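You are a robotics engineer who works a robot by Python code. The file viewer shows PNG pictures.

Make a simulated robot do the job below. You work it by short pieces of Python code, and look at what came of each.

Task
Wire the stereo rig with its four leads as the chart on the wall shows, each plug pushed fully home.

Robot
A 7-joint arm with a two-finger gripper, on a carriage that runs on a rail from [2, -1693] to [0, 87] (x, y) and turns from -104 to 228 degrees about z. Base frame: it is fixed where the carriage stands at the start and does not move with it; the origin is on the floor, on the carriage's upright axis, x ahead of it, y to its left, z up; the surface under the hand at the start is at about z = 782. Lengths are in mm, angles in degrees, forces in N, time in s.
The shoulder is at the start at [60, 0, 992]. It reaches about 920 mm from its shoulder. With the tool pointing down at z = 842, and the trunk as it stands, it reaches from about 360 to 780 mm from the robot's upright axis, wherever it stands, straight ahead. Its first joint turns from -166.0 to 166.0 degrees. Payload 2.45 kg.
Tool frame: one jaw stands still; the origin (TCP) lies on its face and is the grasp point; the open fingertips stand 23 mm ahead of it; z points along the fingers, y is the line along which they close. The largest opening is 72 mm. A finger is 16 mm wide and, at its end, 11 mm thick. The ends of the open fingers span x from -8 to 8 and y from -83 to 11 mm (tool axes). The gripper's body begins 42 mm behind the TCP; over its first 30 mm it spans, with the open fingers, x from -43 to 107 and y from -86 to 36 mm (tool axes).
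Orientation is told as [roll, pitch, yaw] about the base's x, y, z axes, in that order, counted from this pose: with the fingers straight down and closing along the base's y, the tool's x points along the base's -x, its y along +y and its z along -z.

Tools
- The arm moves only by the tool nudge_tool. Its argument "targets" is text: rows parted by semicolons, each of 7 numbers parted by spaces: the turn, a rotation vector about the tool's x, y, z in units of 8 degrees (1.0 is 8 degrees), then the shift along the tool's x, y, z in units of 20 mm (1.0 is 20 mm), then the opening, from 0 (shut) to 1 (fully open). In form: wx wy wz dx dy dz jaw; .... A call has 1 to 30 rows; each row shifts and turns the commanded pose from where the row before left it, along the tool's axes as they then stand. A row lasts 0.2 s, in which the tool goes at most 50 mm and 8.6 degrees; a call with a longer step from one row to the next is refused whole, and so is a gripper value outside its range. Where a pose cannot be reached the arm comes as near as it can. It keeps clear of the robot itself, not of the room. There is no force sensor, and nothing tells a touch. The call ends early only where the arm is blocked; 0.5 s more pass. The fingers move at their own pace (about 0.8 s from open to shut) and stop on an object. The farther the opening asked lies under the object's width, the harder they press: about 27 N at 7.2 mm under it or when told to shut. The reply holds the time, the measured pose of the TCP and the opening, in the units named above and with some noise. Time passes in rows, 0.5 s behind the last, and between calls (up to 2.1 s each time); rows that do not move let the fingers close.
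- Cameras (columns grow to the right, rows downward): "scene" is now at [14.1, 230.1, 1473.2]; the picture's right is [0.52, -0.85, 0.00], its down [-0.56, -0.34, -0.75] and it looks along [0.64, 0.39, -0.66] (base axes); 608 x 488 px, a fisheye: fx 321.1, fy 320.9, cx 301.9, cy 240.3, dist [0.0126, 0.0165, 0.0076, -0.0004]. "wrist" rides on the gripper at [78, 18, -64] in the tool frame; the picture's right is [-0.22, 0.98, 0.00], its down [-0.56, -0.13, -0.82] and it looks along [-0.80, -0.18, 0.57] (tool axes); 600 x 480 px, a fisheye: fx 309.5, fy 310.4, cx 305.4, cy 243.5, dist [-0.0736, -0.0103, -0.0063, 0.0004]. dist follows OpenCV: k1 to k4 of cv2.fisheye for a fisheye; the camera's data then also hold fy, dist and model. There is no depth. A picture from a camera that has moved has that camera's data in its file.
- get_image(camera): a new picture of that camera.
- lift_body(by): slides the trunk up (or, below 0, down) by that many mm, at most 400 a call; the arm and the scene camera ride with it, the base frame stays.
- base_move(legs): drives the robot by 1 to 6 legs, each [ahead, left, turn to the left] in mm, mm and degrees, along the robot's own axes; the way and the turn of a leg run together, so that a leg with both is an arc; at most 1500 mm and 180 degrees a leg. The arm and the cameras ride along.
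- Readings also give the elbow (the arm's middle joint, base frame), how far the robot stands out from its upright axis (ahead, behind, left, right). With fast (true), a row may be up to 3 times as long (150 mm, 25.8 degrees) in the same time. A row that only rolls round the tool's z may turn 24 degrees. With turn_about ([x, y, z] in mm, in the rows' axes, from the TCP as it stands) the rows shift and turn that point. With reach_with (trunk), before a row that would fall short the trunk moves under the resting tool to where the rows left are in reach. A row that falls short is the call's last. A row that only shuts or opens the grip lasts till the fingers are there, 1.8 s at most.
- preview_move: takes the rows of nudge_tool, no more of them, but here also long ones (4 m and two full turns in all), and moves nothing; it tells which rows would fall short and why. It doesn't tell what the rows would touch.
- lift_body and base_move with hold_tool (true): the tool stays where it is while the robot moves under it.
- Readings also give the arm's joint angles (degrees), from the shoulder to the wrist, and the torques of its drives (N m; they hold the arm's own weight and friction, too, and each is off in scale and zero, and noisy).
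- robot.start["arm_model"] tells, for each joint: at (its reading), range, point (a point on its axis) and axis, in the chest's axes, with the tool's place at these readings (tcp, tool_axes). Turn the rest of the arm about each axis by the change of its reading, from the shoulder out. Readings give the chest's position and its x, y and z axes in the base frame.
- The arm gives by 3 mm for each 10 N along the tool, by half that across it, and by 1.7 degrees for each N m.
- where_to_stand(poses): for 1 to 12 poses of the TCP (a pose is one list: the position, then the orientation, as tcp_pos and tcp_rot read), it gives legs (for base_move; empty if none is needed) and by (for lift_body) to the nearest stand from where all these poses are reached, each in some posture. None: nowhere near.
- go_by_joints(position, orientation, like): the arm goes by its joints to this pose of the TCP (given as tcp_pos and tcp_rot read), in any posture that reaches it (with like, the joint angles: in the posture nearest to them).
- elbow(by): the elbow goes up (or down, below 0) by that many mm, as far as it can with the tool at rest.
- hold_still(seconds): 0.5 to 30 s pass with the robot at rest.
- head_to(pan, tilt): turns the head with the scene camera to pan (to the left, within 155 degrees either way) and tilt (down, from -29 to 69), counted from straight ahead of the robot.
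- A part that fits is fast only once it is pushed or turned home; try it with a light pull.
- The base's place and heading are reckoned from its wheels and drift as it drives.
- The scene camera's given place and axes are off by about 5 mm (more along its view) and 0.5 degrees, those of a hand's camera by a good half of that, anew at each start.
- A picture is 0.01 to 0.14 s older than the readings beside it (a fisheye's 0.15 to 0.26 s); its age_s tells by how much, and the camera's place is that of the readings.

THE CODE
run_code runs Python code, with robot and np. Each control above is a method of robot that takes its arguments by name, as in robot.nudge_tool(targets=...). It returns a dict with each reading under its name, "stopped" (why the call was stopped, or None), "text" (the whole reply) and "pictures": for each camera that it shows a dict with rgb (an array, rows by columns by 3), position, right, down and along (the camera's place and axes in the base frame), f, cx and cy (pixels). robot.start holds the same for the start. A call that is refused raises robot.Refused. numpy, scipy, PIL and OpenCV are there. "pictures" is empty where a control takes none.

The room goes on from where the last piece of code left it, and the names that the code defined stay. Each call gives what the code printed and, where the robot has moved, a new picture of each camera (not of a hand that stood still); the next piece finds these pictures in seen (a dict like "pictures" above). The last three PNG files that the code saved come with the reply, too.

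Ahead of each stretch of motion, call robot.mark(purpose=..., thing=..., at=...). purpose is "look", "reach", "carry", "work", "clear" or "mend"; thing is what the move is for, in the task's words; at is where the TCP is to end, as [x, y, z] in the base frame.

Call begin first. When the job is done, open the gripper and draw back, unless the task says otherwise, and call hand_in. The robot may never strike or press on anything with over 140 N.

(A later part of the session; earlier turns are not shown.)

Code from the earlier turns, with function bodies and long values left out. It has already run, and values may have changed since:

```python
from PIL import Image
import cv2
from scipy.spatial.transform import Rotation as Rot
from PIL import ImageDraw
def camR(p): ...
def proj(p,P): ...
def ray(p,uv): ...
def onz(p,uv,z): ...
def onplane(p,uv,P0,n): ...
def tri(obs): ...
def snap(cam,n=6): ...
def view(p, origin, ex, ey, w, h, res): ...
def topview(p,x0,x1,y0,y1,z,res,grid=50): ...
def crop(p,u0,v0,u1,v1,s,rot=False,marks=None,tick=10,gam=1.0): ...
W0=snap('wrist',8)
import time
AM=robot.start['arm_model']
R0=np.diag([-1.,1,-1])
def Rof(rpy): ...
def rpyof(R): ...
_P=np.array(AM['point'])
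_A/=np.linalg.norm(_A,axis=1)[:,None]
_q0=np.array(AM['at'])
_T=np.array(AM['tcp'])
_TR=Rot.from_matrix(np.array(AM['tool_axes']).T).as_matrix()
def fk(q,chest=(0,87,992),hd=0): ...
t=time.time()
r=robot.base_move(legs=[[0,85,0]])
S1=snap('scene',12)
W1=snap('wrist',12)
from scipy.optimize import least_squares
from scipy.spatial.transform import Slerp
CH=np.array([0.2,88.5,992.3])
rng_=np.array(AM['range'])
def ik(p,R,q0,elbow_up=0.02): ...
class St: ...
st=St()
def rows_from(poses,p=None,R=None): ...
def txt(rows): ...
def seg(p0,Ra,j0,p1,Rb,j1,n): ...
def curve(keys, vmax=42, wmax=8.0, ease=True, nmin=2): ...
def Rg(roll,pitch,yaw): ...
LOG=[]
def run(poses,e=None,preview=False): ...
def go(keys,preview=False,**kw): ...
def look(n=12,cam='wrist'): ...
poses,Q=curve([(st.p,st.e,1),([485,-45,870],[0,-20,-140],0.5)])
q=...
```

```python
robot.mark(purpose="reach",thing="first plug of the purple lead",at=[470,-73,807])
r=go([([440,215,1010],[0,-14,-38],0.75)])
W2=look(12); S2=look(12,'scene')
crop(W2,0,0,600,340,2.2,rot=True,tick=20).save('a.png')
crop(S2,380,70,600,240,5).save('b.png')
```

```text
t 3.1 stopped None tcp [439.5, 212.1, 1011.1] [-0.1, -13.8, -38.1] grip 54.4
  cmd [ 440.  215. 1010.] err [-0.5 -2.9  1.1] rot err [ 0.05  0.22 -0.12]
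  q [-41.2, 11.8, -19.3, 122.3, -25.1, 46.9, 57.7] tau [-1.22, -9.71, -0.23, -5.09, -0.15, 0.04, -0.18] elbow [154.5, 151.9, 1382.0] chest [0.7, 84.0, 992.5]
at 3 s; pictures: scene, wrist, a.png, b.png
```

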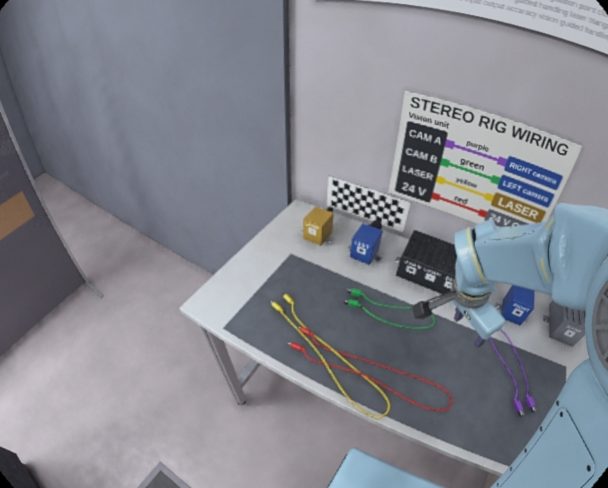

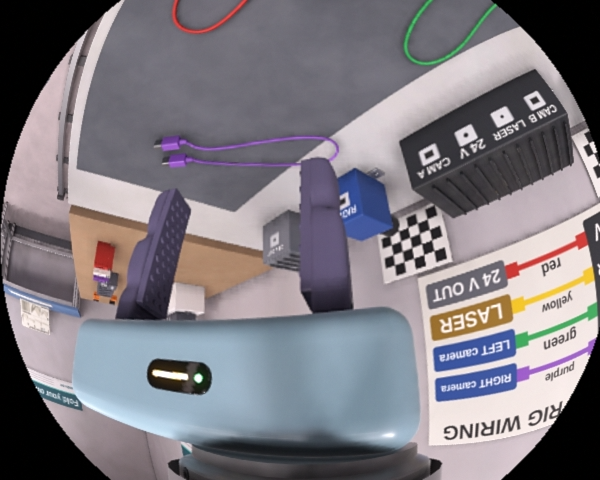

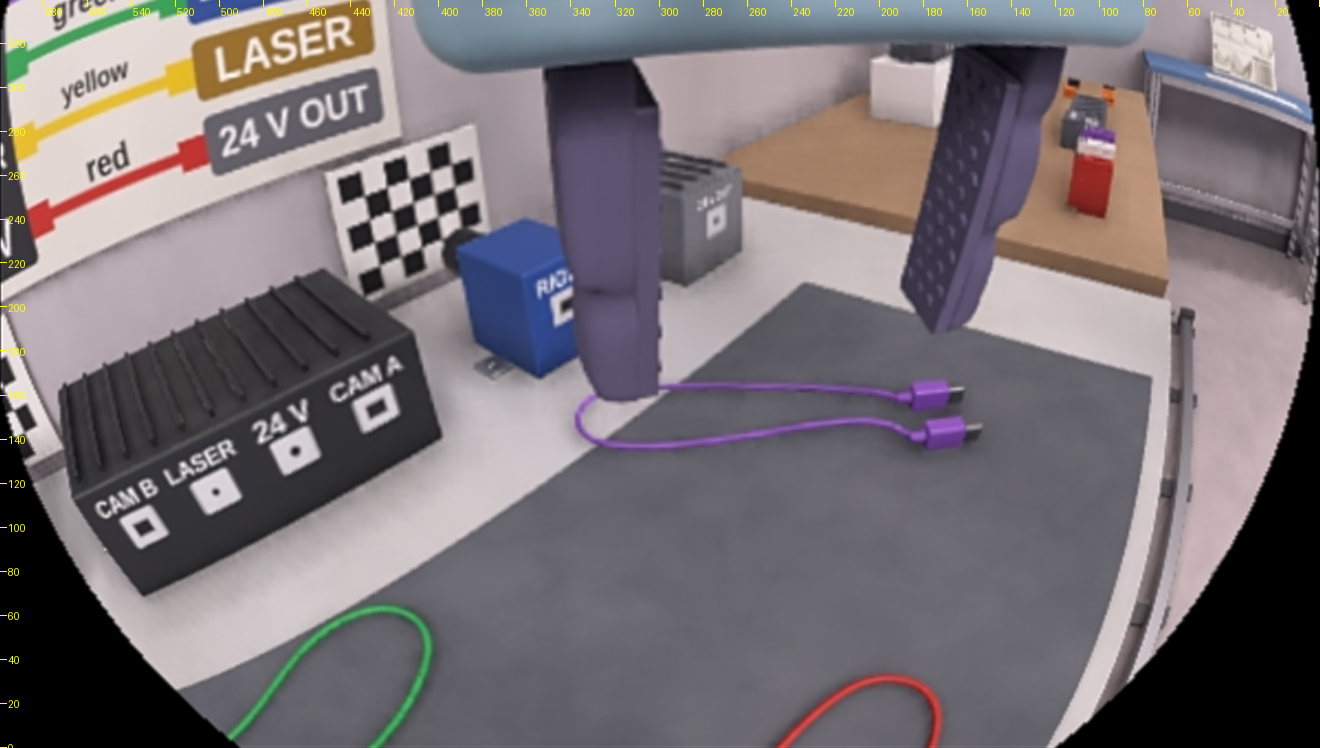

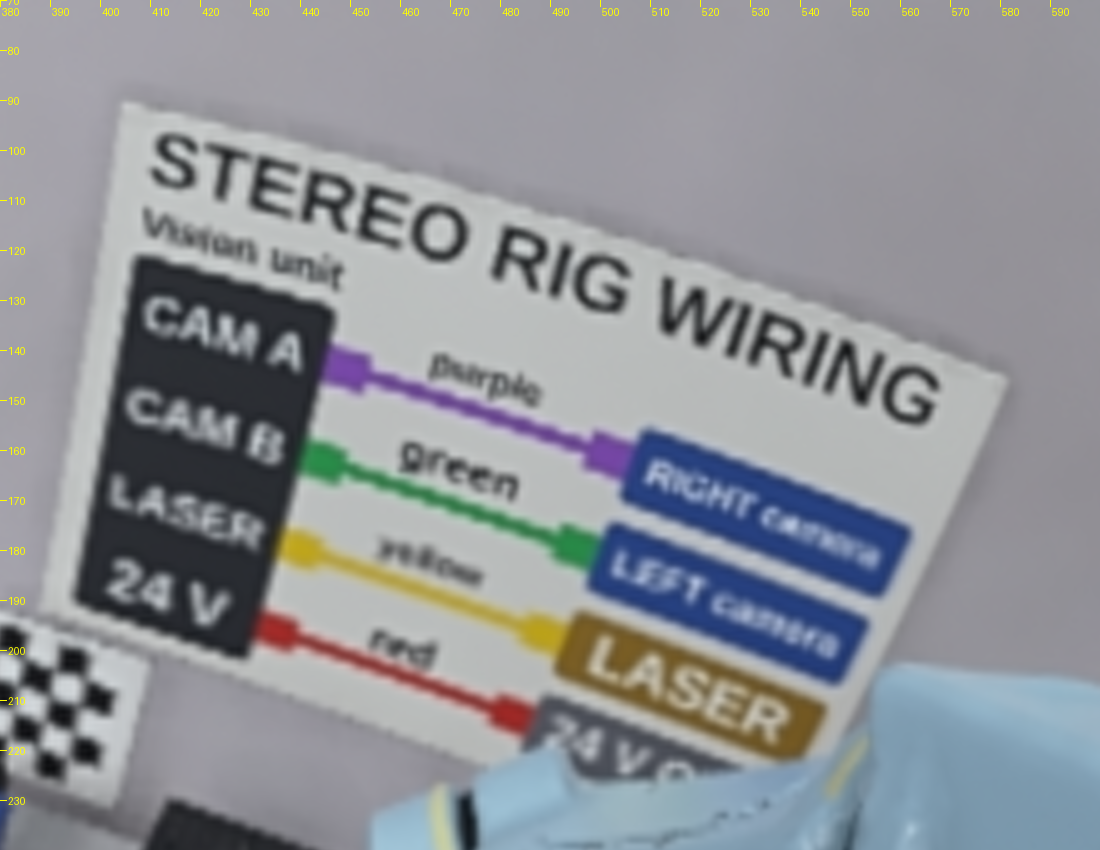

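```python
W2=look(30)
crop(W2,145,125,215,180,14,rot=True,tick=5).save('a.png')
crop(W2,395,80,565,190,7,rot=True).save('b.png')
crop(W2,120,140,370,330,5,rot=True,gam=0.7).save('c.png')
```

```text
at 3 s; pictures: a.png, b.png, c.png
```

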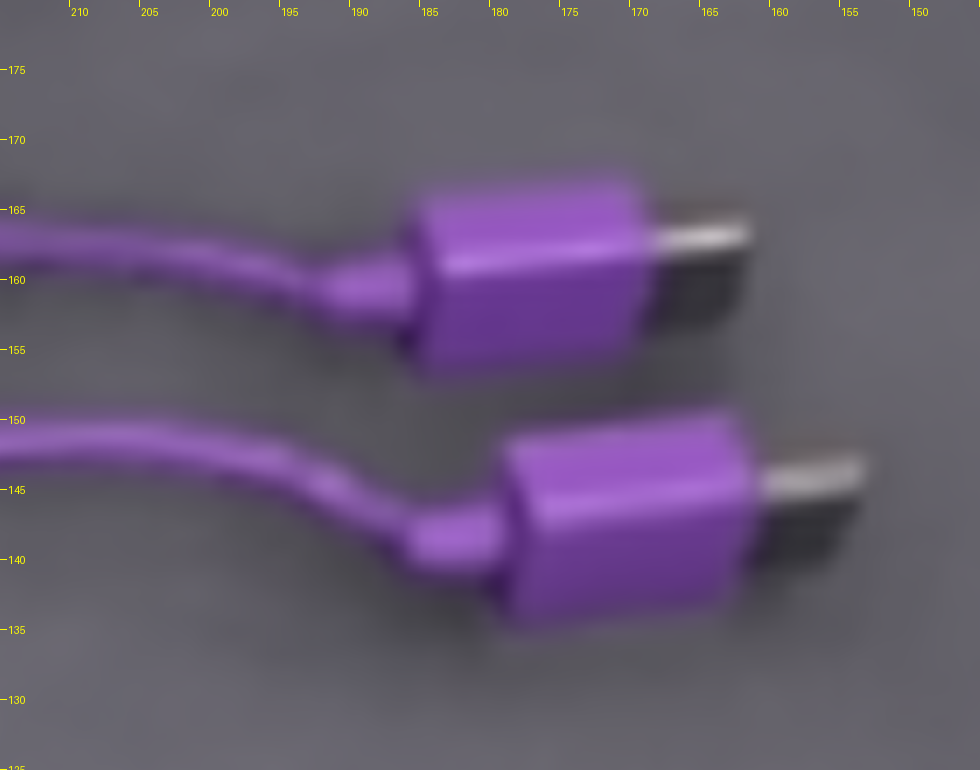

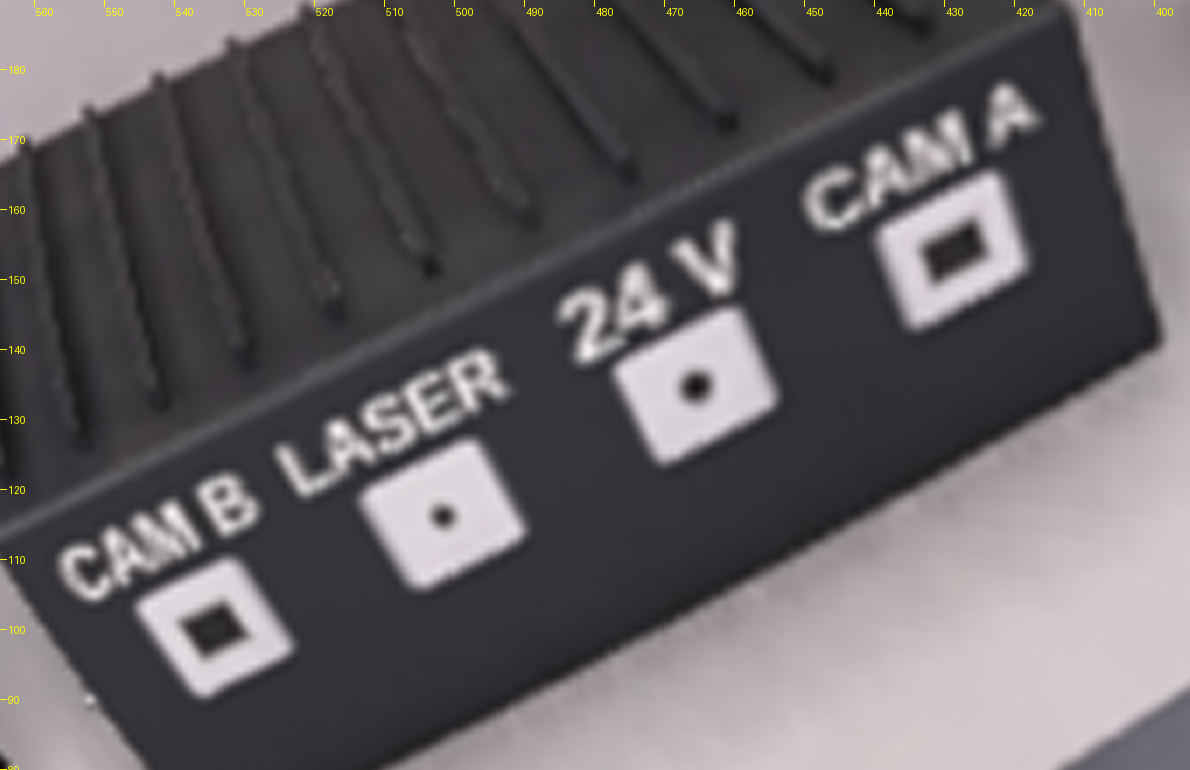

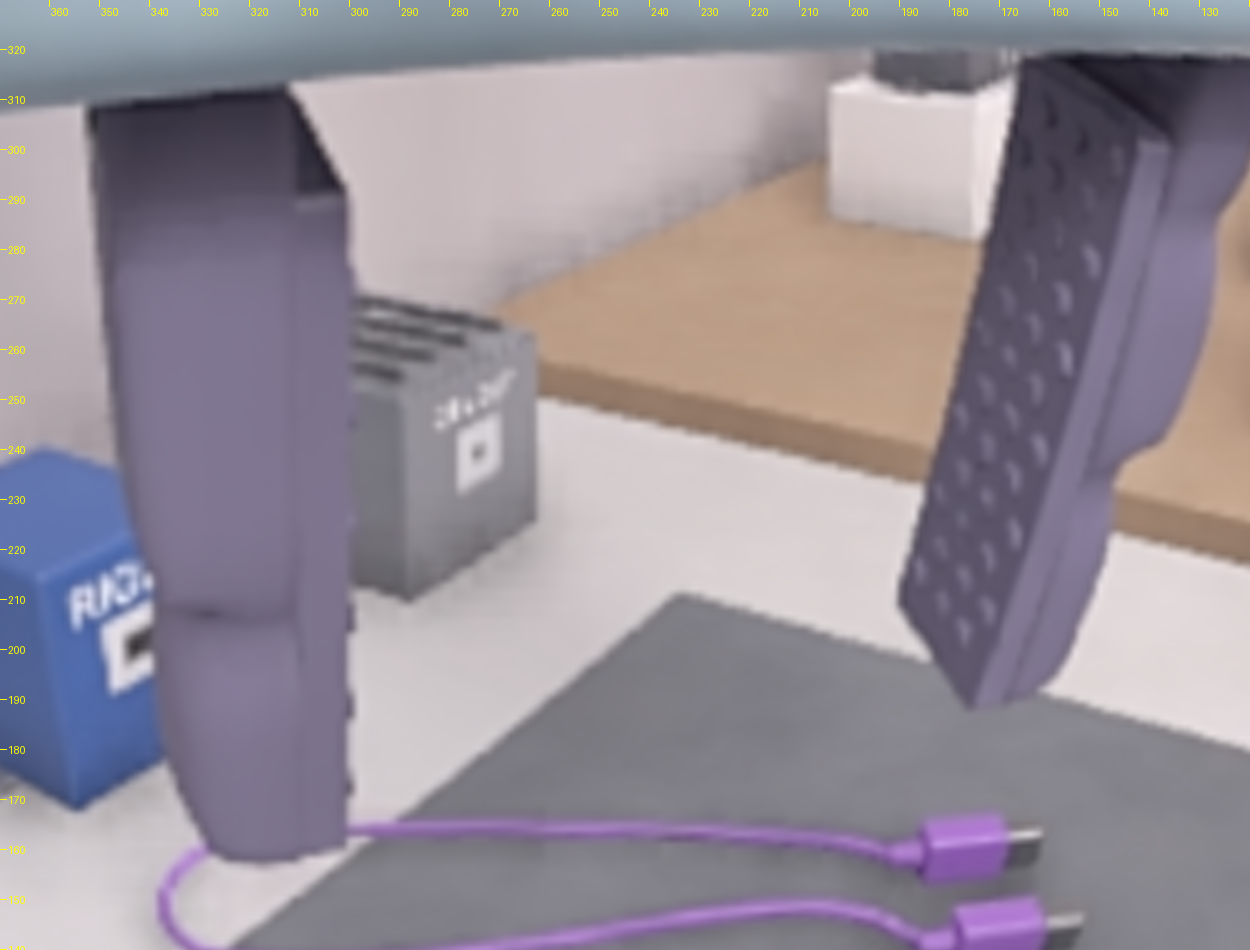

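```python
def hcat(ims):
    W=sum(i.width for i in ims); H=max(i.height for i in ims); o=Image.new('RGB',(W,H)); x=0
    for i in ims: o.paste(i,(x,0)); x+=i.width
    return o
def vcat(ims):
    W=max(i.width for i in ims); H=sum(i.height for i in ims); o=Image.new('RGB',(W,H)); y=0
    for i in ims: o.paste(i,(0,y)); y+=i.height
    return o
vcat([hcat([crop(W0,360,75,405,120,12,rot=True,tick=5),crop(W1,312,80,357,125,12,rot=True,tick=5)]),hcat([crop(W0,78,110,113,150,13,rot=True,tick=5),crop(S2,508,388,543,423,14,tick=5)])]).save('a.png')
Image.fromarray(view(W2,[697,400,880],[0,-1,0],[0,0,-1],280,110,4.5)).save('b.png')
vcat([hcat([crop(W0,445,18,490,60,12,rot=True,tick=5),crop(W1,400,12,445,56,12,rot=True,tick=5)]),hcat([crop(W0,385,0,430,25,12,rot=True,tick=5),crop(W1,335,0,380,25,12,rot=True,tick=5)])]).save('c.png')
```

```text
at 3 s; pictures: a.png, b.png, c.png
```

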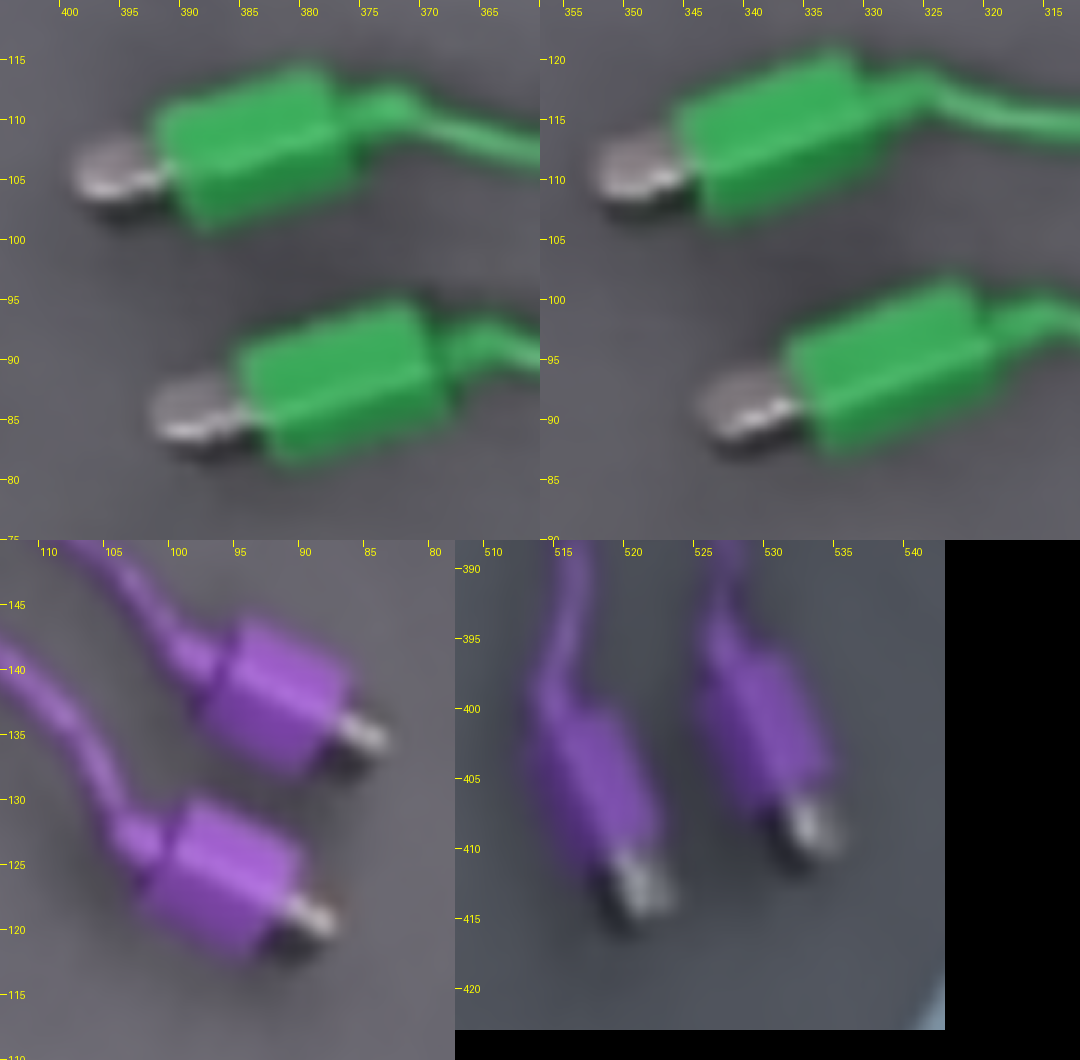

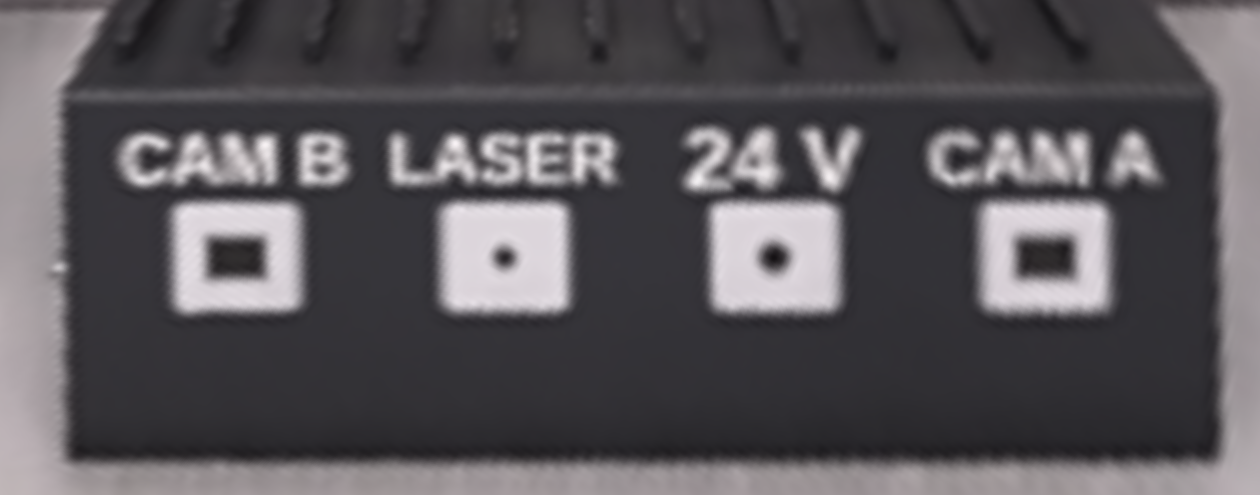

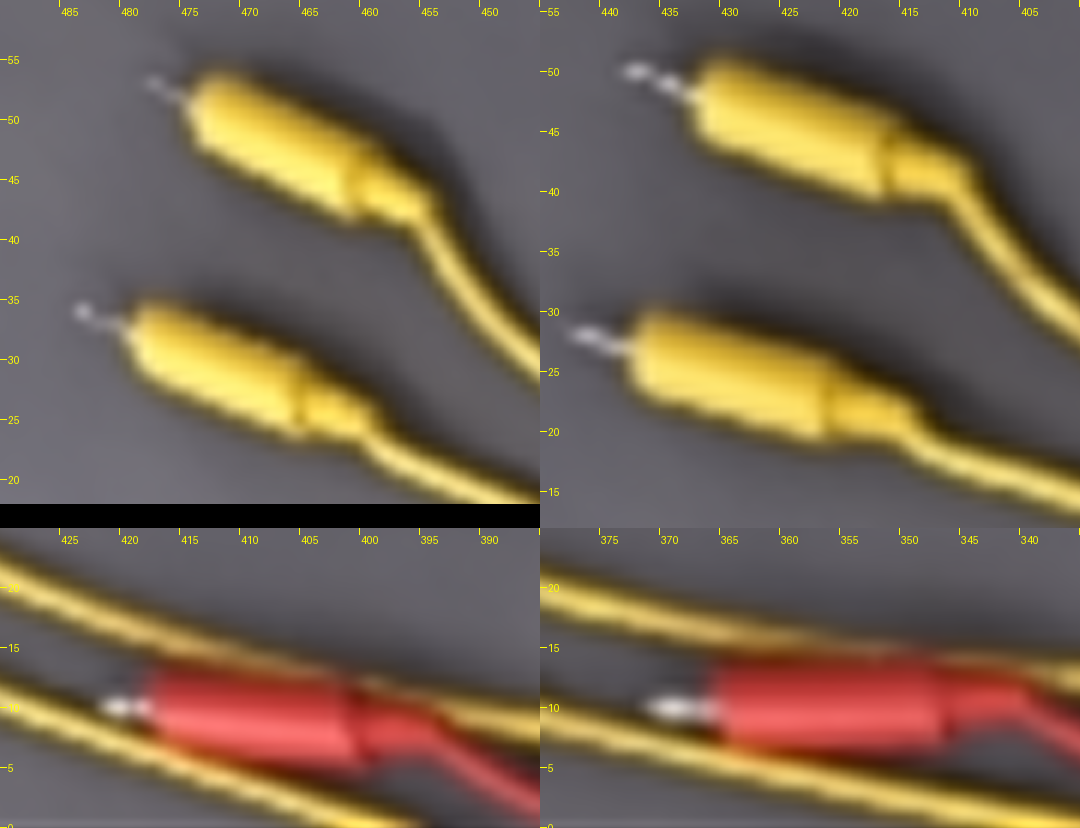

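```python
def camtool(p):
    R=p['cmd_R']; return R.T@(np.array(p['position'])-np.array(p['rd']['tcp_pos'])), R.T@camR(p)
print(camtool(W2))
Cn=np.array([[0.2181*-1,0.9759,0.0004],[-0.561,-0.125,-0.8184],[-0.7986,-0.1787,0.5747]]).T
print(Cn)
TC={k:W2[k] for k in ('f','fy','cx','cy','dist')}; TC.update(position=np.array([78,18,-64.]),right=Cn[:,0],down=Cn[:,1],along=Cn[:,2])
print(proj(TC,[[8,0,23],[8,-54,23],[-8,-54,23],[8,11,23],[8,0,-28],[8,-72,23],[-8,-72,23]]))
for uv,nm in (([177,163.8],'P2 top centre'),([170,146.5],'P1 top centre')):
    print(nm,onz(W2,uv,795))
print(tri([(W2,[177,163.8]),(W0,[90.8,139.8]),(S2,[531,401.3])]),tri([(W2,[177,163.8]),(W0,[90.8,139.8])]))
print(onz(W2,[[183.5,161],[169.5,162.3],[177,143.5],[162,145.3]],795))
```

```text
(array([ 80.17,  18.39, -62.55]), array([[-0.22, -0.56, -0.8 ],
       [ 0.98, -0.13, -0.18],
       [ 0.  , -0.82,  0.57]]))
[[-0.22 -0.56 -0.8 ]
 [ 0.98 -0.12 -0.18]
 [ 0.   -0.82  0.57]]
[[299.16 161.51]
 [174.82 188.86]
 [191.63 212.57]
 [329.02 156.66]
 [296.62 289.95]
 [144.49 197.49]
 [161.73 219.07]]
P2 top centre [[456.17 -75.5  795.  ]]
P1 top centre [[433.38 -42.25 795.  ]]
(array([450.08, -48.64, 815.25]), [0.8, 2.8, 2.1]) (array([453.45, -59.62, 807.51]), [1.3, 1.3])
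[[462.6  -64.57 795.  ]
 [444.57 -77.18 795.  ]
 [440.2  -31.88 795.  ]
 [422.   -44.74 795.  ]]
at 3 s; pictures: none, as the robot has not moved
```

```python
st.p=st.p+np.array([0,-3,0.]); W2['cmd_p']=st.p.copy(); CH[1]=85.3
r=go([([485,-59,875],[0,-20,-145],0.36)])
W3=look(24); S3=look(12,'scene')
crop(W3,150,20,400,220,5,rot=True).save('a.png')
print(W3['position'],camtool(W3)[0])
```

```text
t 6.7 stopped None tcp [484.0, -59.0, 874.7] [0.0, -19.9, -144.9] grip 25.9
  cmd [485. -59. 875.] err [-1.   0.  -0.3] rot err [ 0.06 -0.08  0.1 ]
  q [-15.0, 43.3, -39.2, 109.2, -1.8, 56.1, 101.4] tau [-0.94, -17.13, -2.75, -2.76, -0.21, 0.0, -0.28] elbow [354.2, 138.3, 1267.5] chest [0.7, 84.0, 992.5]
[572.3 -17.1 907.9] [ 79.2   16.32 -64.16]
at 7 s; pictures: scene, wrist, a.png
```

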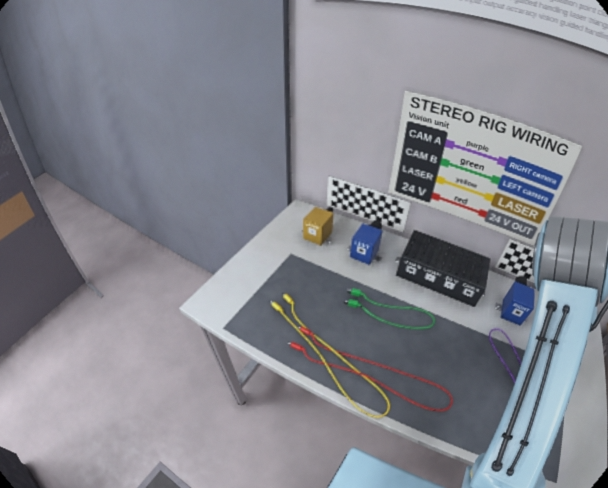

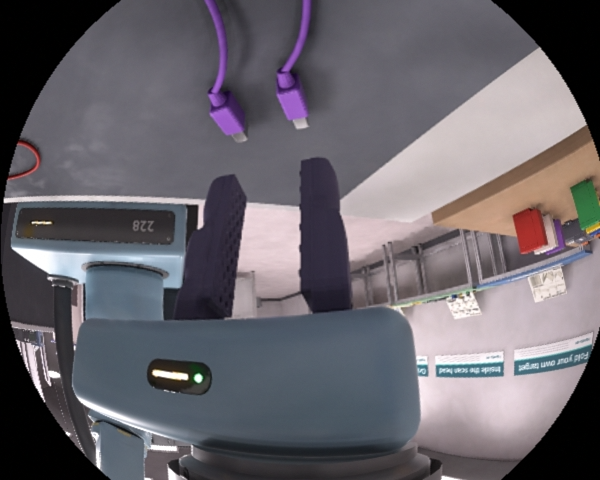

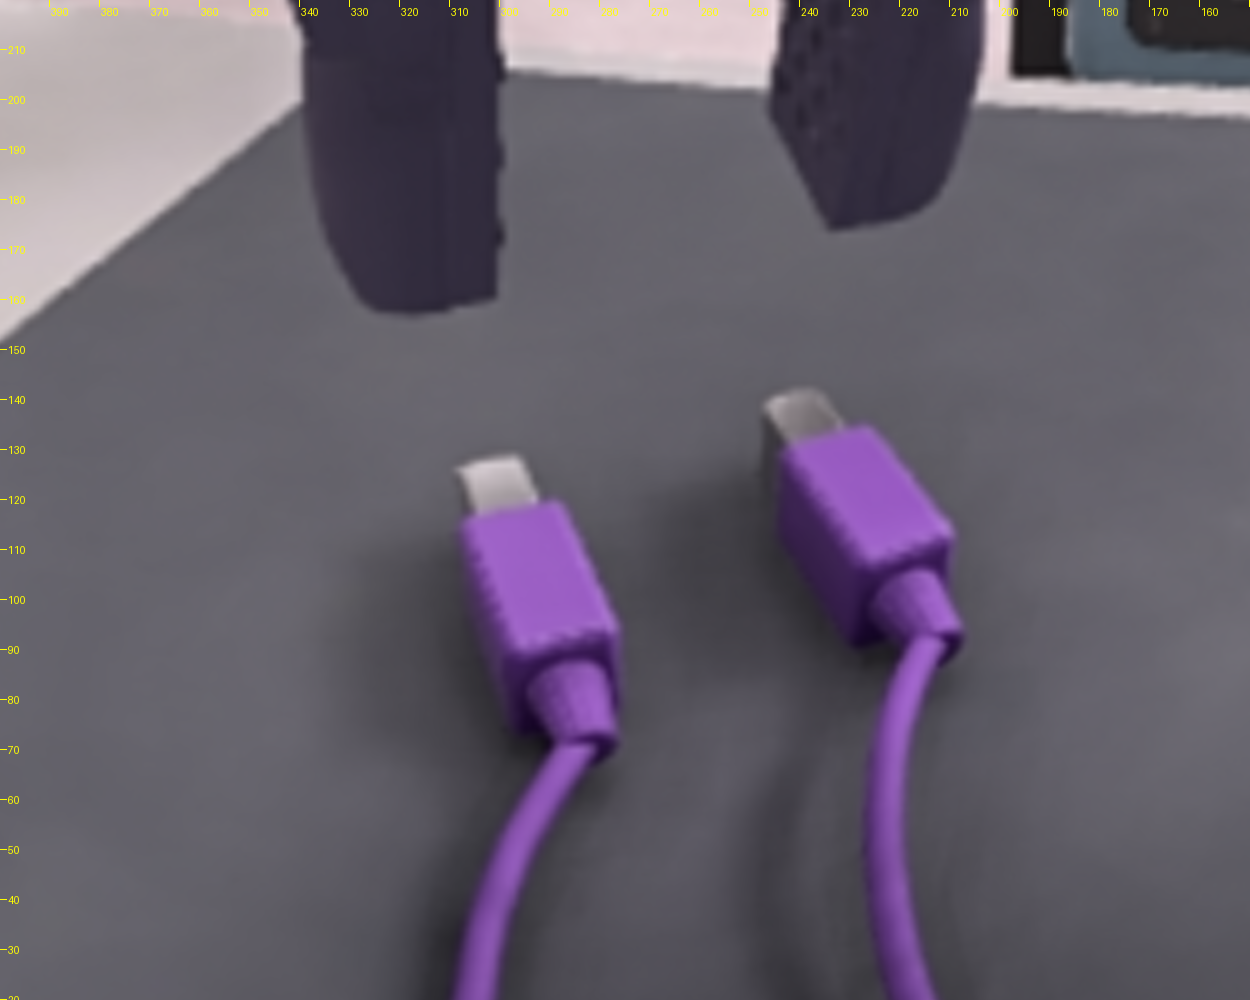

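```python
from scipy.ndimage import map_coordinates
import scipy.sparse as sp
Cn=Rot.from_matrix(Cn).as_matrix()
PR=dict(psi=0.,zt=780.,zm=782.,mx0=288.,mx1=611.,my0=-185.,my1=705.,xf=694.,ztop=861.,zs=825.,pw=14.3,ph=12.5,
  yLAS=679.,yLEFT=510.,yB=348.,yL=288.,y24=228.,yA=168.,yRIGHT=12.,yOUT=-170.,
  dLAS=0.,dLEFT=0.,dRIGHT=0.,dOUT=0.,zLAS=0.,zLEFT=0.,zRIGHT=0.,zOUT=0.,
  wLAS=33.,wLEFT=33.,wRIGHT=33.,wOUT=38.,wC=128.,
  hx=0.,hy=0.,hz=0.,ha=0.,hb=0.,hc=0.)
SOCK=['LAS','LEFT','B','L','24','A','RIGHT','OUT']
def Wd(P,pts):
    pts=np.atleast_2d(np.array(pts,float)); c,s=np.cos(np.radians(P['psi'])),np.sin(np.radians(P['psi']))
    x=pts[:,0]-694; y=pts[:,1]-258
    return np.c_[694+c*x-s*y,258+s*x+c*y,pts[:,2]]
def sock(P,n): return np.array([P['xf']+P.get('d'+n,0),P['y'+n],P['zs']+P.get('z'+n,0)])
def scene_edges(P):
    E={}
    a,b,c,d,z=P['mx0'],P['mx1'],P['my0'],P['my1'],P['zm']
    E['m_near']=([a,c,z],[a,d,z]); E['m_far']=([b,c,z],[b,d,z]); E['m_r']=([a,c,z],[b,c,z]); E['m_l']=([a,d,z],[b,d,z])
    for n in SOCK:
        x,y,z=sock(P,n); w,h=P['pw'],P['ph']; k=2.5
        E['p%s_t'%n]=([x,y-w+k,z+h],[x,y+w-k,z+h]); E['p%s_b'%n]=([x,y-w+k,z-h],[x,y+w-k,z-h])
        E['p%s_l'%n]=([x,y+w,z-h+k],[x,y+w,z+h-k]); E['p%s_r'%n]=([x,y-w,z-h+k],[x,y-w,z+h-k])
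    for n in ['LAS','LEFT','RIGHT','OUT','C']:
        if n=='C': x=P['xf']; y=(P['yB']+P['yA'])/2
        else: x,y,_=sock(P,n)
        w=P['w'+n]-4
        E['f%s_b'%n]=([x,y-w,P['zt']],[x,y+w,P['zt']])
    K=list(E); A=Wd(P,[E[k][0] for k in K]); B=Wd(P,[E[k][1] for k in K])
    return {k:(A[i],B[i]) for i,k in enumerate(K)}
def handeye(P): return np.array([78+P['hx'],18+P['hy'],-64+P['hz']]), Rot.from_rotvec([P['ha'],P['hb'],P['hc']],degrees=True).as_matrix()@Cn
def toolpose(v,d=None):
    d=v['d'] if d is None else d
    return v['p0']+d[:3], Rot.from_rotvec(d[3:],degrees=True).as_matrix()@v['R0']
def mkcam(v,pos,C):
    q={k:v[k] for k in ('f','fy','cx','cy','dist','rgb')}; q.update(position=pos,right=C[:,0],down=C[:,1],along=C[:,2]); return q
def cam(v,P=None,d=None):
    P=PR if P is None else P; t,C=handeye(P); p,R=toolpose(v,d); return mkcam(v,p+R@t,R@C)
def tcam(v,P=None):
    t,C=handeye(PR if P is None else P); return mkcam(v,t,C)
def prep(v,sig=None):
    # prior tool pose: blend of commanded pose, TCP reading and camera reading
    Rc=Rot.from_matrix(camR(v)).as_matrix()@Cn.T; pc=np.array(v['position'])-Rc@np.array([78,18,-64.])
    Rm=Rof(v['rd']['tcp_rot']); pm=np.array(v['rd']['tcp_pos'])
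    v['p0']=0.35*v['cmd_p']+0.45*pm+0.2*pc
    v['R0']=Rot.from_matrix([v['cmd_R'],Rm,Rc]).mean([0.45,0.45,0.1]).as_matrix()
    v['d']=np.zeros(6); v['sig']=np.array([.5,.5,.5,.12,.12,.12]) if sig is None else np.array(sig,float); v['obs']={}; v['pts']={}
    v['grip']=v['rd']['grip_width']
    m=np.zeros(v['rgb'].shape[:2],np.uint8); tc=tcam(v); g=v['grip']
    for (ya,yb) in ((-1.5,17),(-g-17,-g+1.5)):
        box=np.array([[x,y,z] for x in (-10,10) for y in (ya,yb) for z in np.linspace(-45,25,8)])
        cv2.fillConvexPoly(m,cv2.convexHull(proj(tc,box).astype(np.int32)),1)
    m[300:,68:428]=1; m[440:,150:460]=1
    uu,vv=np.meshgrid(np.arange(600),np.arange(480)); m[np.hypot(uu-v['cx'],vv-v['cy'])>290]=1; m[:4]=1
    v['mask']=m
    return v
W0.update(cmd_p=np.array([388.1,379.7,1155.8]),cmd_R=Rof([0,0,0]),rd={k:v for k,v in robot.start.items() if k!='pictures'})
W1.update(cmd_p=np.array([388.1,470,1155.8]),cmd_R=Rof([0,0,0]),rd=dict(tcp_pos=[388.4,468.2,1156.2],tcp_rot=[-.1,0,0],grip_width=71.9))
prep(W0,[1.5,2.5,.5,.12,.12,.2]); prep(W1,[2,15,1.5,.5,.3,.3]); prep(W2); prep(W3)
def overlay(v,E,s=2,box=(0,0,600,330),c=None):
    c=cam(v) if c is None else c; im=crop(c,*box,s,rot=True,tick=20 if s<5 else 10); d=ImageDraw.Draw(im); W,H=im.size
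    for k,(A,B) in E.items():
        uv=proj(c,A+np.linspace(0,1,30)[:,None]*(B-A)); xy=np.c_[W-1-(uv[:,0]-box[0])*s,H-1-(uv[:,1]-box[1])*s]
        d.line([tuple(x) for x in xy],fill=(0,255,0))
    return im
overlay(W0,scene_edges(PR)).save('a.png'); overlay(W2,scene_edges(PR)).save('b.png'); overlay(W3,scene_edges(PR)).save('c.png')
```

```text
at 7 s; pictures: a.png, b.png, c.png
```

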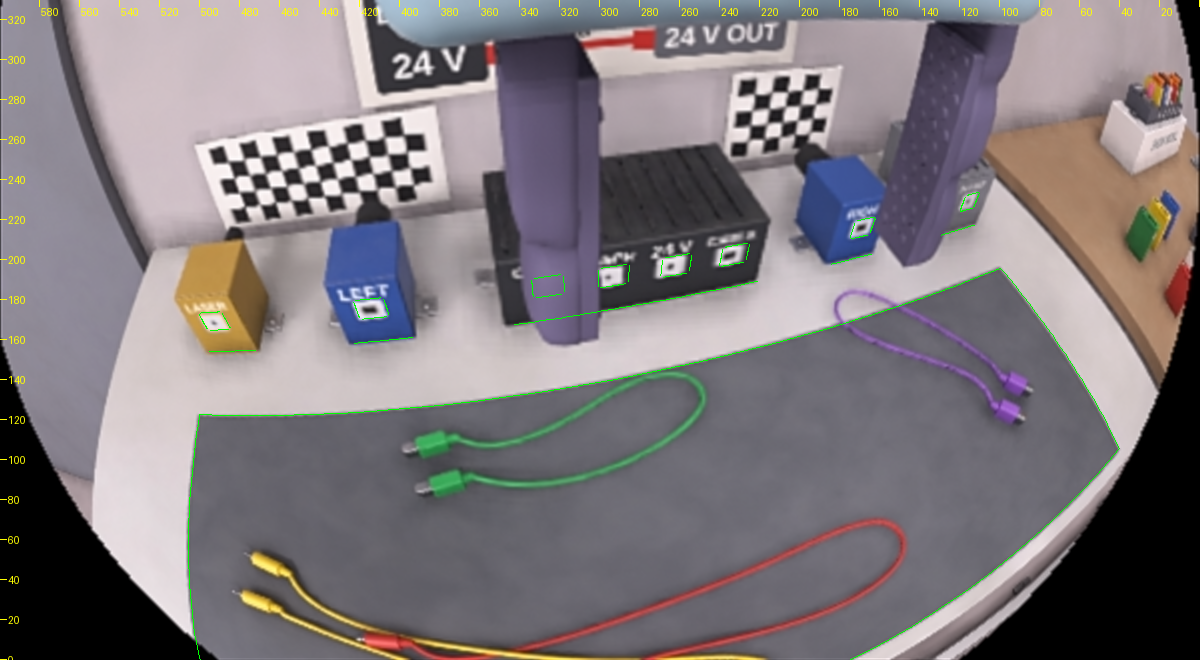

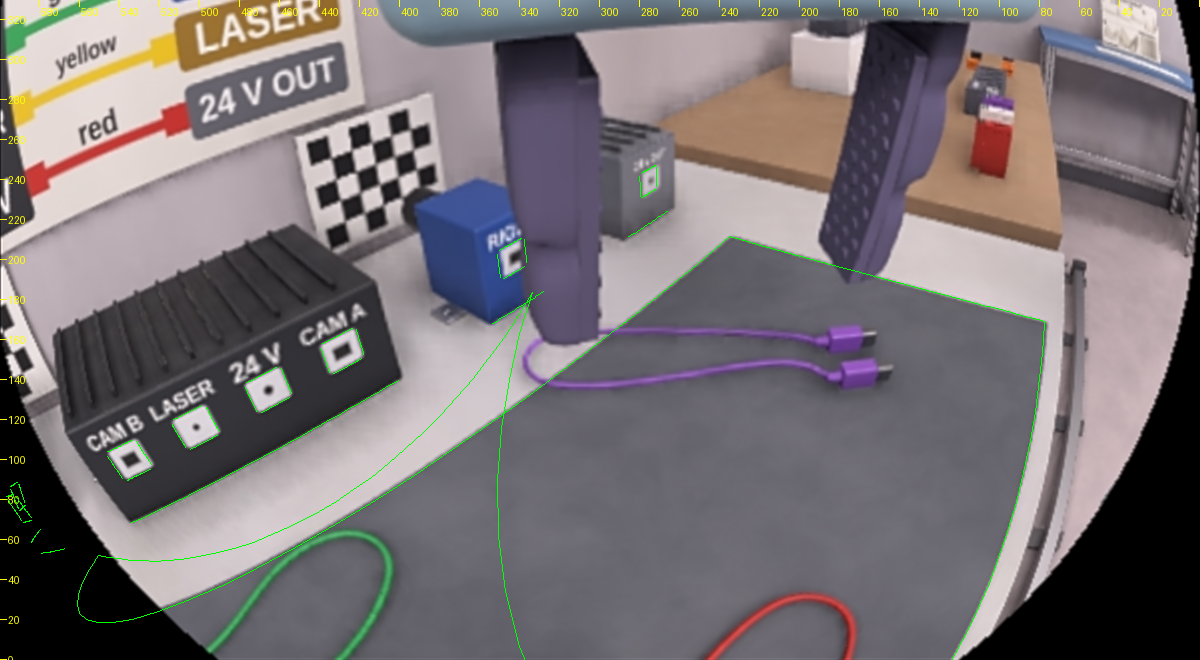

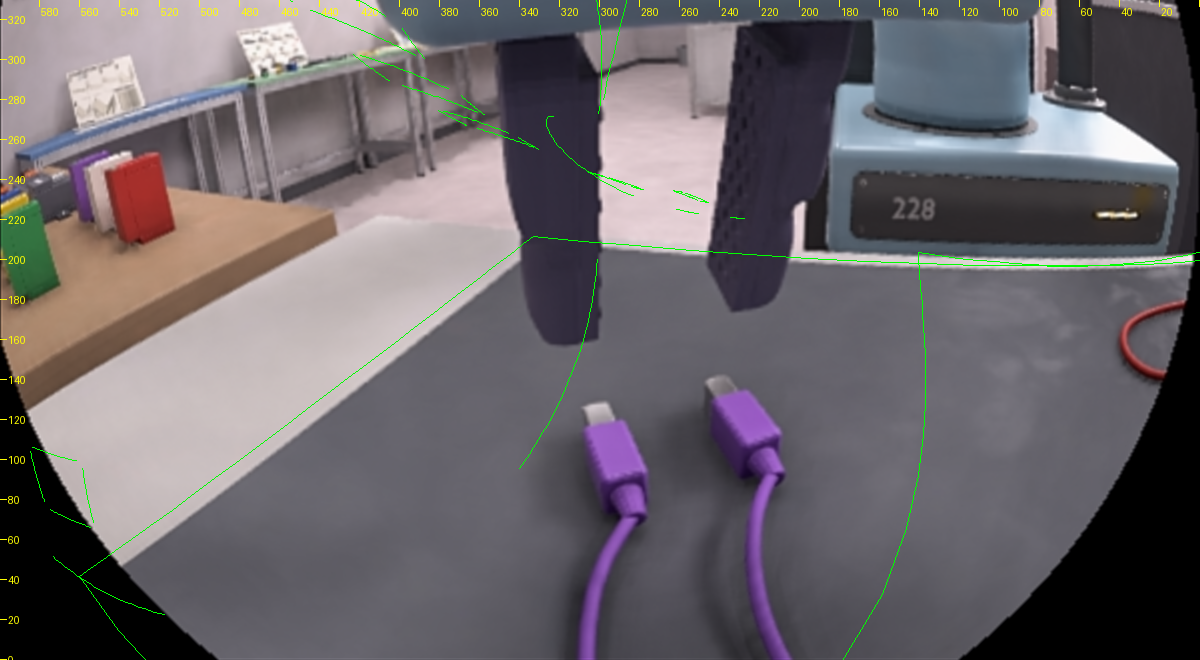

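```python
def infov(c,P,lim=62):
    d=np.atleast_2d(P)-c['position']; return (d@c['along'])/np.linalg.norm(d,axis=1)>np.cos(np.radians(lim))
def overlay(v,E,s=2,box=(0,0,600,330),c=None,obs=None):
    c=cam(v) if c is None else c; im=crop(c,*box,s,rot=True,tick=20 if s<5 else 10); d=ImageDraw.Draw(im); W,H=im.size
    T=lambda uv: np.c_[W-1-(uv[:,0]-box[0])*s,H-1-(uv[:,1]-box[1])*s]
    for k,(A,B) in E.items():
        X=A+np.linspace(0,1,40)[:,None]*(B-A); X=X[infov(c,X)]
        if len(X)>1: d.line([tuple(x) for x in T(proj(c,X))],fill=(0,255,0))
    if obs:
        for k,uv in obs.items():
            for x,y in T(uv): d.ellipse([x-1,y-1,x+1,y+1],fill=(255,0,0))
    return im
def measure(v,c,A,B,R=4,step=2.0,nmax=25,mincon=22,usemask=True,half=1.75):
    t=np.linspace(0,1,200); X=A+t[:,None]*(B-A); ok=infov(c,X)
    if ok.sum()<3: return np.zeros((0,2))
    uv=proj(c,X[ok]); L=np.r_[0,np.cumsum(np.linalg.norm(np.diff(uv,axis=0),axis=1))]
    n=int(np.clip(L[-1]/step+1,2,nmax)); s=np.linspace(0,L[-1],n)
    P=np.c_[np.interp(s,L,uv[:,0]),np.interp(s,L,uv[:,1])]
    g=np.gradient(uv,axis=0); T=np.c_[np.interp(s,L,g[:,0]),np.interp(s,L,g[:,1])]; T/=np.linalg.norm(T,axis=1)[:,None]+1e-12; N=np.c_[-T[:,1],T[:,0]]
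    o=np.arange(-R-half,R+half+.01,.25); h=int(round(half/.25)); out=[];cols=[]
    img=np.asarray(v['rgb'],np.float32)
    for p,tt,nn in zip(P,T,N):
        S=p[None,None]+o[None,:,None]*nn+np.array([-.7,0,.7])[:,None,None]*tt
        if S.min()<1 or S[...,0].max()>598 or S[...,1].max()>478: continue
        if usemask and v['mask'][S[...,1].round().astype(int),S[...,0].round().astype(int)].any(): continue
        pr=cv2.remap(img,S[...,0].astype(np.float32),S[...,1].astype(np.float32),cv2.INTER_CUBIC).mean(0)
        gr=np.linalg.norm(pr[4:]-pr[:-4],axis=1); oc=o[2:-2]
        w=gr*np.exp(-(oc/(1.5*R))**2); w[:h-2]=0; w[len(w)-(h-2):]=0
        i=int(np.argmax(w))+2
        a,b=pr[i-h],pr[i+h]; dcol=b-a; con=np.linalg.norm(dcol)
        if con<mincon: continue
        f=(pr[i-h:i+h+1]-a)@dcol/con**2
        j=np.where((f[:-1]<.5)&(f[1:]>=.5))[0]
        if len(j)!=1: continue
        j=j[0]; x=o[i-h+j]+.25*(.5-f[j])/(f[j+1]-f[j])
        out.append(p+x*nn); cols.append(dcol)
    if len(out)<2: return np.zeros((0,2))
    out=np.array(out); cols=np.array(cols); med=np.median(cols,0)
    return out[np.linalg.norm(cols-med,axis=1)<0.45*np.linalg.norm(med)]
def lray(v,uv):
    q=dict(v); q.update(right=np.array([1.,0,0]),down=np.array([0,1.,0]),along=np.array([0,0,1.])); return ray(q,uv)
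def edge_res(c,rays,A,B):
    n=np.cross(A-c['position'],B-c['position']); n/=np.linalg.norm(n); return 310*(rays@(camR(c).T@n))
def remeasure(v,R,skip=()):
    c=cam(v); E=scene_edges(PR); v['obs']={}; v['rays']={}
    for k,(A,B) in E.items():
        if k in skip or k in v.get('skip',()) or k.split('_')[0] in v.get('skip',()): continue
        Rk=R if k[0]=='m' else min(R,2.0)
        if k[0]=='p':
            uv=proj(c,[A,B])
            if np.linalg.norm(uv[0]-uv[1])<4: continue
        uv=measure(v,c,A,B,R=Rk,nmax=30 if k[0]=='m' else 8)
        if len(uv): v['obs'][k]=uv; v['rays'][k]=lray(v,uv)
FING=[([8,0,23],[300.5,160.6]),([8,-54.2,23],[175.5,188.0]),([-8,-54.2,23],[190.3,209.5]),([8,-25.9,23],[233.8,173.8]),([-8,-25.9,23],[246,197.5])]
PSIG=dict(psi=1,zt=10,zm=10,mx0=20,mx1=20,my0=20,my1=20,xf=20,zs=20,pw=2,ph=2,hx=2.5,hy=2.5,hz=2.5,ha=.3,hb=.3,hc=.3)
for n in SOCK: PSIG['y'+n]=10
for n in ['LAS','LEFT','RIGHT','OUT']: PSIG['d'+n]=0.3; PSIG['z'+n]=0.3
P0=dict(PR); EXTRA=[]
def ba(views,free=None,verbose=True):
    keys=list(PSIG) if free is None else list(free)
    def unpack(x):
        P=dict(PR); P.update(zip(keys,x[:len(keys)])); return P,x[len(keys):].reshape(-1,6)
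    def f(x):
        P,D=unpack(x); E=scene_edges(P); res=[np.array([(P[k]-P0[k])/PSIG[k] for k in keys])]
        tc=tcam(views[0],P)
        res.append(((proj(tc,[a for a,b in FING])-np.array([b for a,b in FING]))/0.9).ravel())
        res.append(np.array([(P['zm']-P['zt']-1.5)/1.5]))
        for v,d in zip(views,D):
            c=cam(v,P,d); res.append(d/v['sig'])
            for k,ry in v['rays'].items():
                e=edge_res(c,ry,*E[k])/(0.22*np.sqrt(max(1,len(ry)/3))); res.append(e/(1+(e/2.5)**2)**.25)
        for g in EXTRA: res.append(g(P,{id(v):d for v,d in zip(views,D)}))
        return np.concatenate(res)
    x0=np.r_[[PR[k] for k in keys],np.concatenate([v['d'] for v in views])]
    s=least_squares(f,x0,method='lm' ,x_scale=np.r_[[min(PSIG[k],1) for k in keys],np.tile([1,1,1,.2,.2,.2],len(views))],max_nfev=25*len(x0))
    P,D=unpack(s.x); PR.update(P)
    for v,d in zip(views,D): v['d']=d.copy()
    if verbose:
        sd=np.sqrt(np.diag(np.linalg.inv(s.jac.T@s.jac)))
        print('cost',round(2*s.cost,1),'n',len(s.fun),' '.join('%s=%.2f(%.2f)'%(k,P[k],e) for k,e in zip(keys,sd)))
        E=scene_edges(PR)
        for v in views:
            c=cam(v); e=np.concatenate([edge_res(c,ry,*E[k]) for k,ry in v['rays'].items()]+[np.zeros(1)]); print('  d',v['d'],'n',len(e),'mad',np.median(abs(e)).round(2))
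    return s
W1['d'][1]=5
VS=[W0,W1,W2,W3]
t=time.time()
for R in (7,3,1.5):
    for v in VS: remeasure(v,R)
    if R==7:
        for v in VS: v['rays']={k:x for k,x in v['rays'].items() if k[0]=='m'}
    ba(VS,verbose=(R<7))
print(time.time()-t)
for v,n in ((W1,'a'),(W2,'b'),(W3,'c')): overlay(v,scene_edges(PR),obs=v['obs']).save(n+'.png')
```

```text
cost 307.0 n 715 psi=-0.12(0.21) zt=785.05(1.20) zm=786.09(0.91) mx0=288.98(0.92) mx1=611.21(0.99) my0=-176.63(1.87) my1=705.35(1.87) xf=691.44(1.29) zs=829.76(1.06) pw=14.03(0.07) ph=11.92(0.07) hx=1.18(0.63) hy=-0.20(0.47) hz=-2.85(0.68) ha=-0.46(0.09) hb=0.06(0.10) hc=-0.25(0.20) yLAS=676.49(1.90) yLEFT=509.00(1.52) yB=351.34(1.32) yL=292.44(1.29) y24=232.97(1.30) yA=173.63(1.35) yRIGHT=12.00(10.00) yOUT=-161.40(2.19) dLAS=-0.12(0.22) zLAS=-0.02(0.22) dLEFT=0.06(0.19) zLEFT=-0.11(0.21) dRIGHT=-0.07(0.23) zRIGHT=-0.19(0.26) dOUT=-0.19(0.24) zOUT=0.18(0.21)
  d [ 2.47 -5.53 -0.54  0.01  0.02 -0.25] n 186 mad 0.11
  d [  2.12 -18.75  -1.03  -0.03   0.    -0.22] n 226 mad 0.11
  d [-0.65  0.65  0.59 -0.03  0.14  0.08] n 200 mad 0.11
  d [ 0.25 -0.48  0.04 -0.17 -0.04  0.05] n 39 mad 0.07
cost 215.8 n 755 psi=-0.16(0.21) zt=784.86(1.19) zm=785.96(0.91) mx0=289.37(0.91) mx1=611.59(0.98) my0=-176.71(1.85) my1=705.47(1.86) xf=691.84(1.27) zs=829.69(1.05) pw=14.04(0.07) ph=11.90(0.07) hx=1.11(0.63) hy=-0.30(0.47) hz=-2.80(0.67) ha=-0.49(0.09) hb=0.06(0.09) hc=-0.24(0.20) yLAS=676.72(1.90) yLEFT=509.13(1.52) yB=351.48(1.31) yL=292.65(1.28) y24=233.15(1.28) yA=174.20(1.33) yRIGHT=17.36(1.65) yOUT=-161.40(2.16) dLAS=-0.17(0.22) zLAS=-0.07(0.21) dLEFT=0.07(0.19) zLEFT=-0.07(0.21) dRIGHT=0.01(0.23) zRIGHT=-0.17(0.26) dOUT=-0.19(0.23) zOUT=0.09(0.21)
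  d [ 2.74 -5.58 -0.46  0.01  0.01 -0.25] n 197 mad 0.11
  d [  2.49 -17.95  -1.26  -0.09  -0.03  -0.26] n 230 mad 0.09
  d [-0.72  0.57  0.65 -0.02  0.12  0.09] n 224 mad 0.1
  d [ 0.26 -0.41 -0.07 -0.15 -0.05  0.05] n 40 mad 0.08
7.881149053573608
at 7 s; pictures: a.png, b.png, c.png
```

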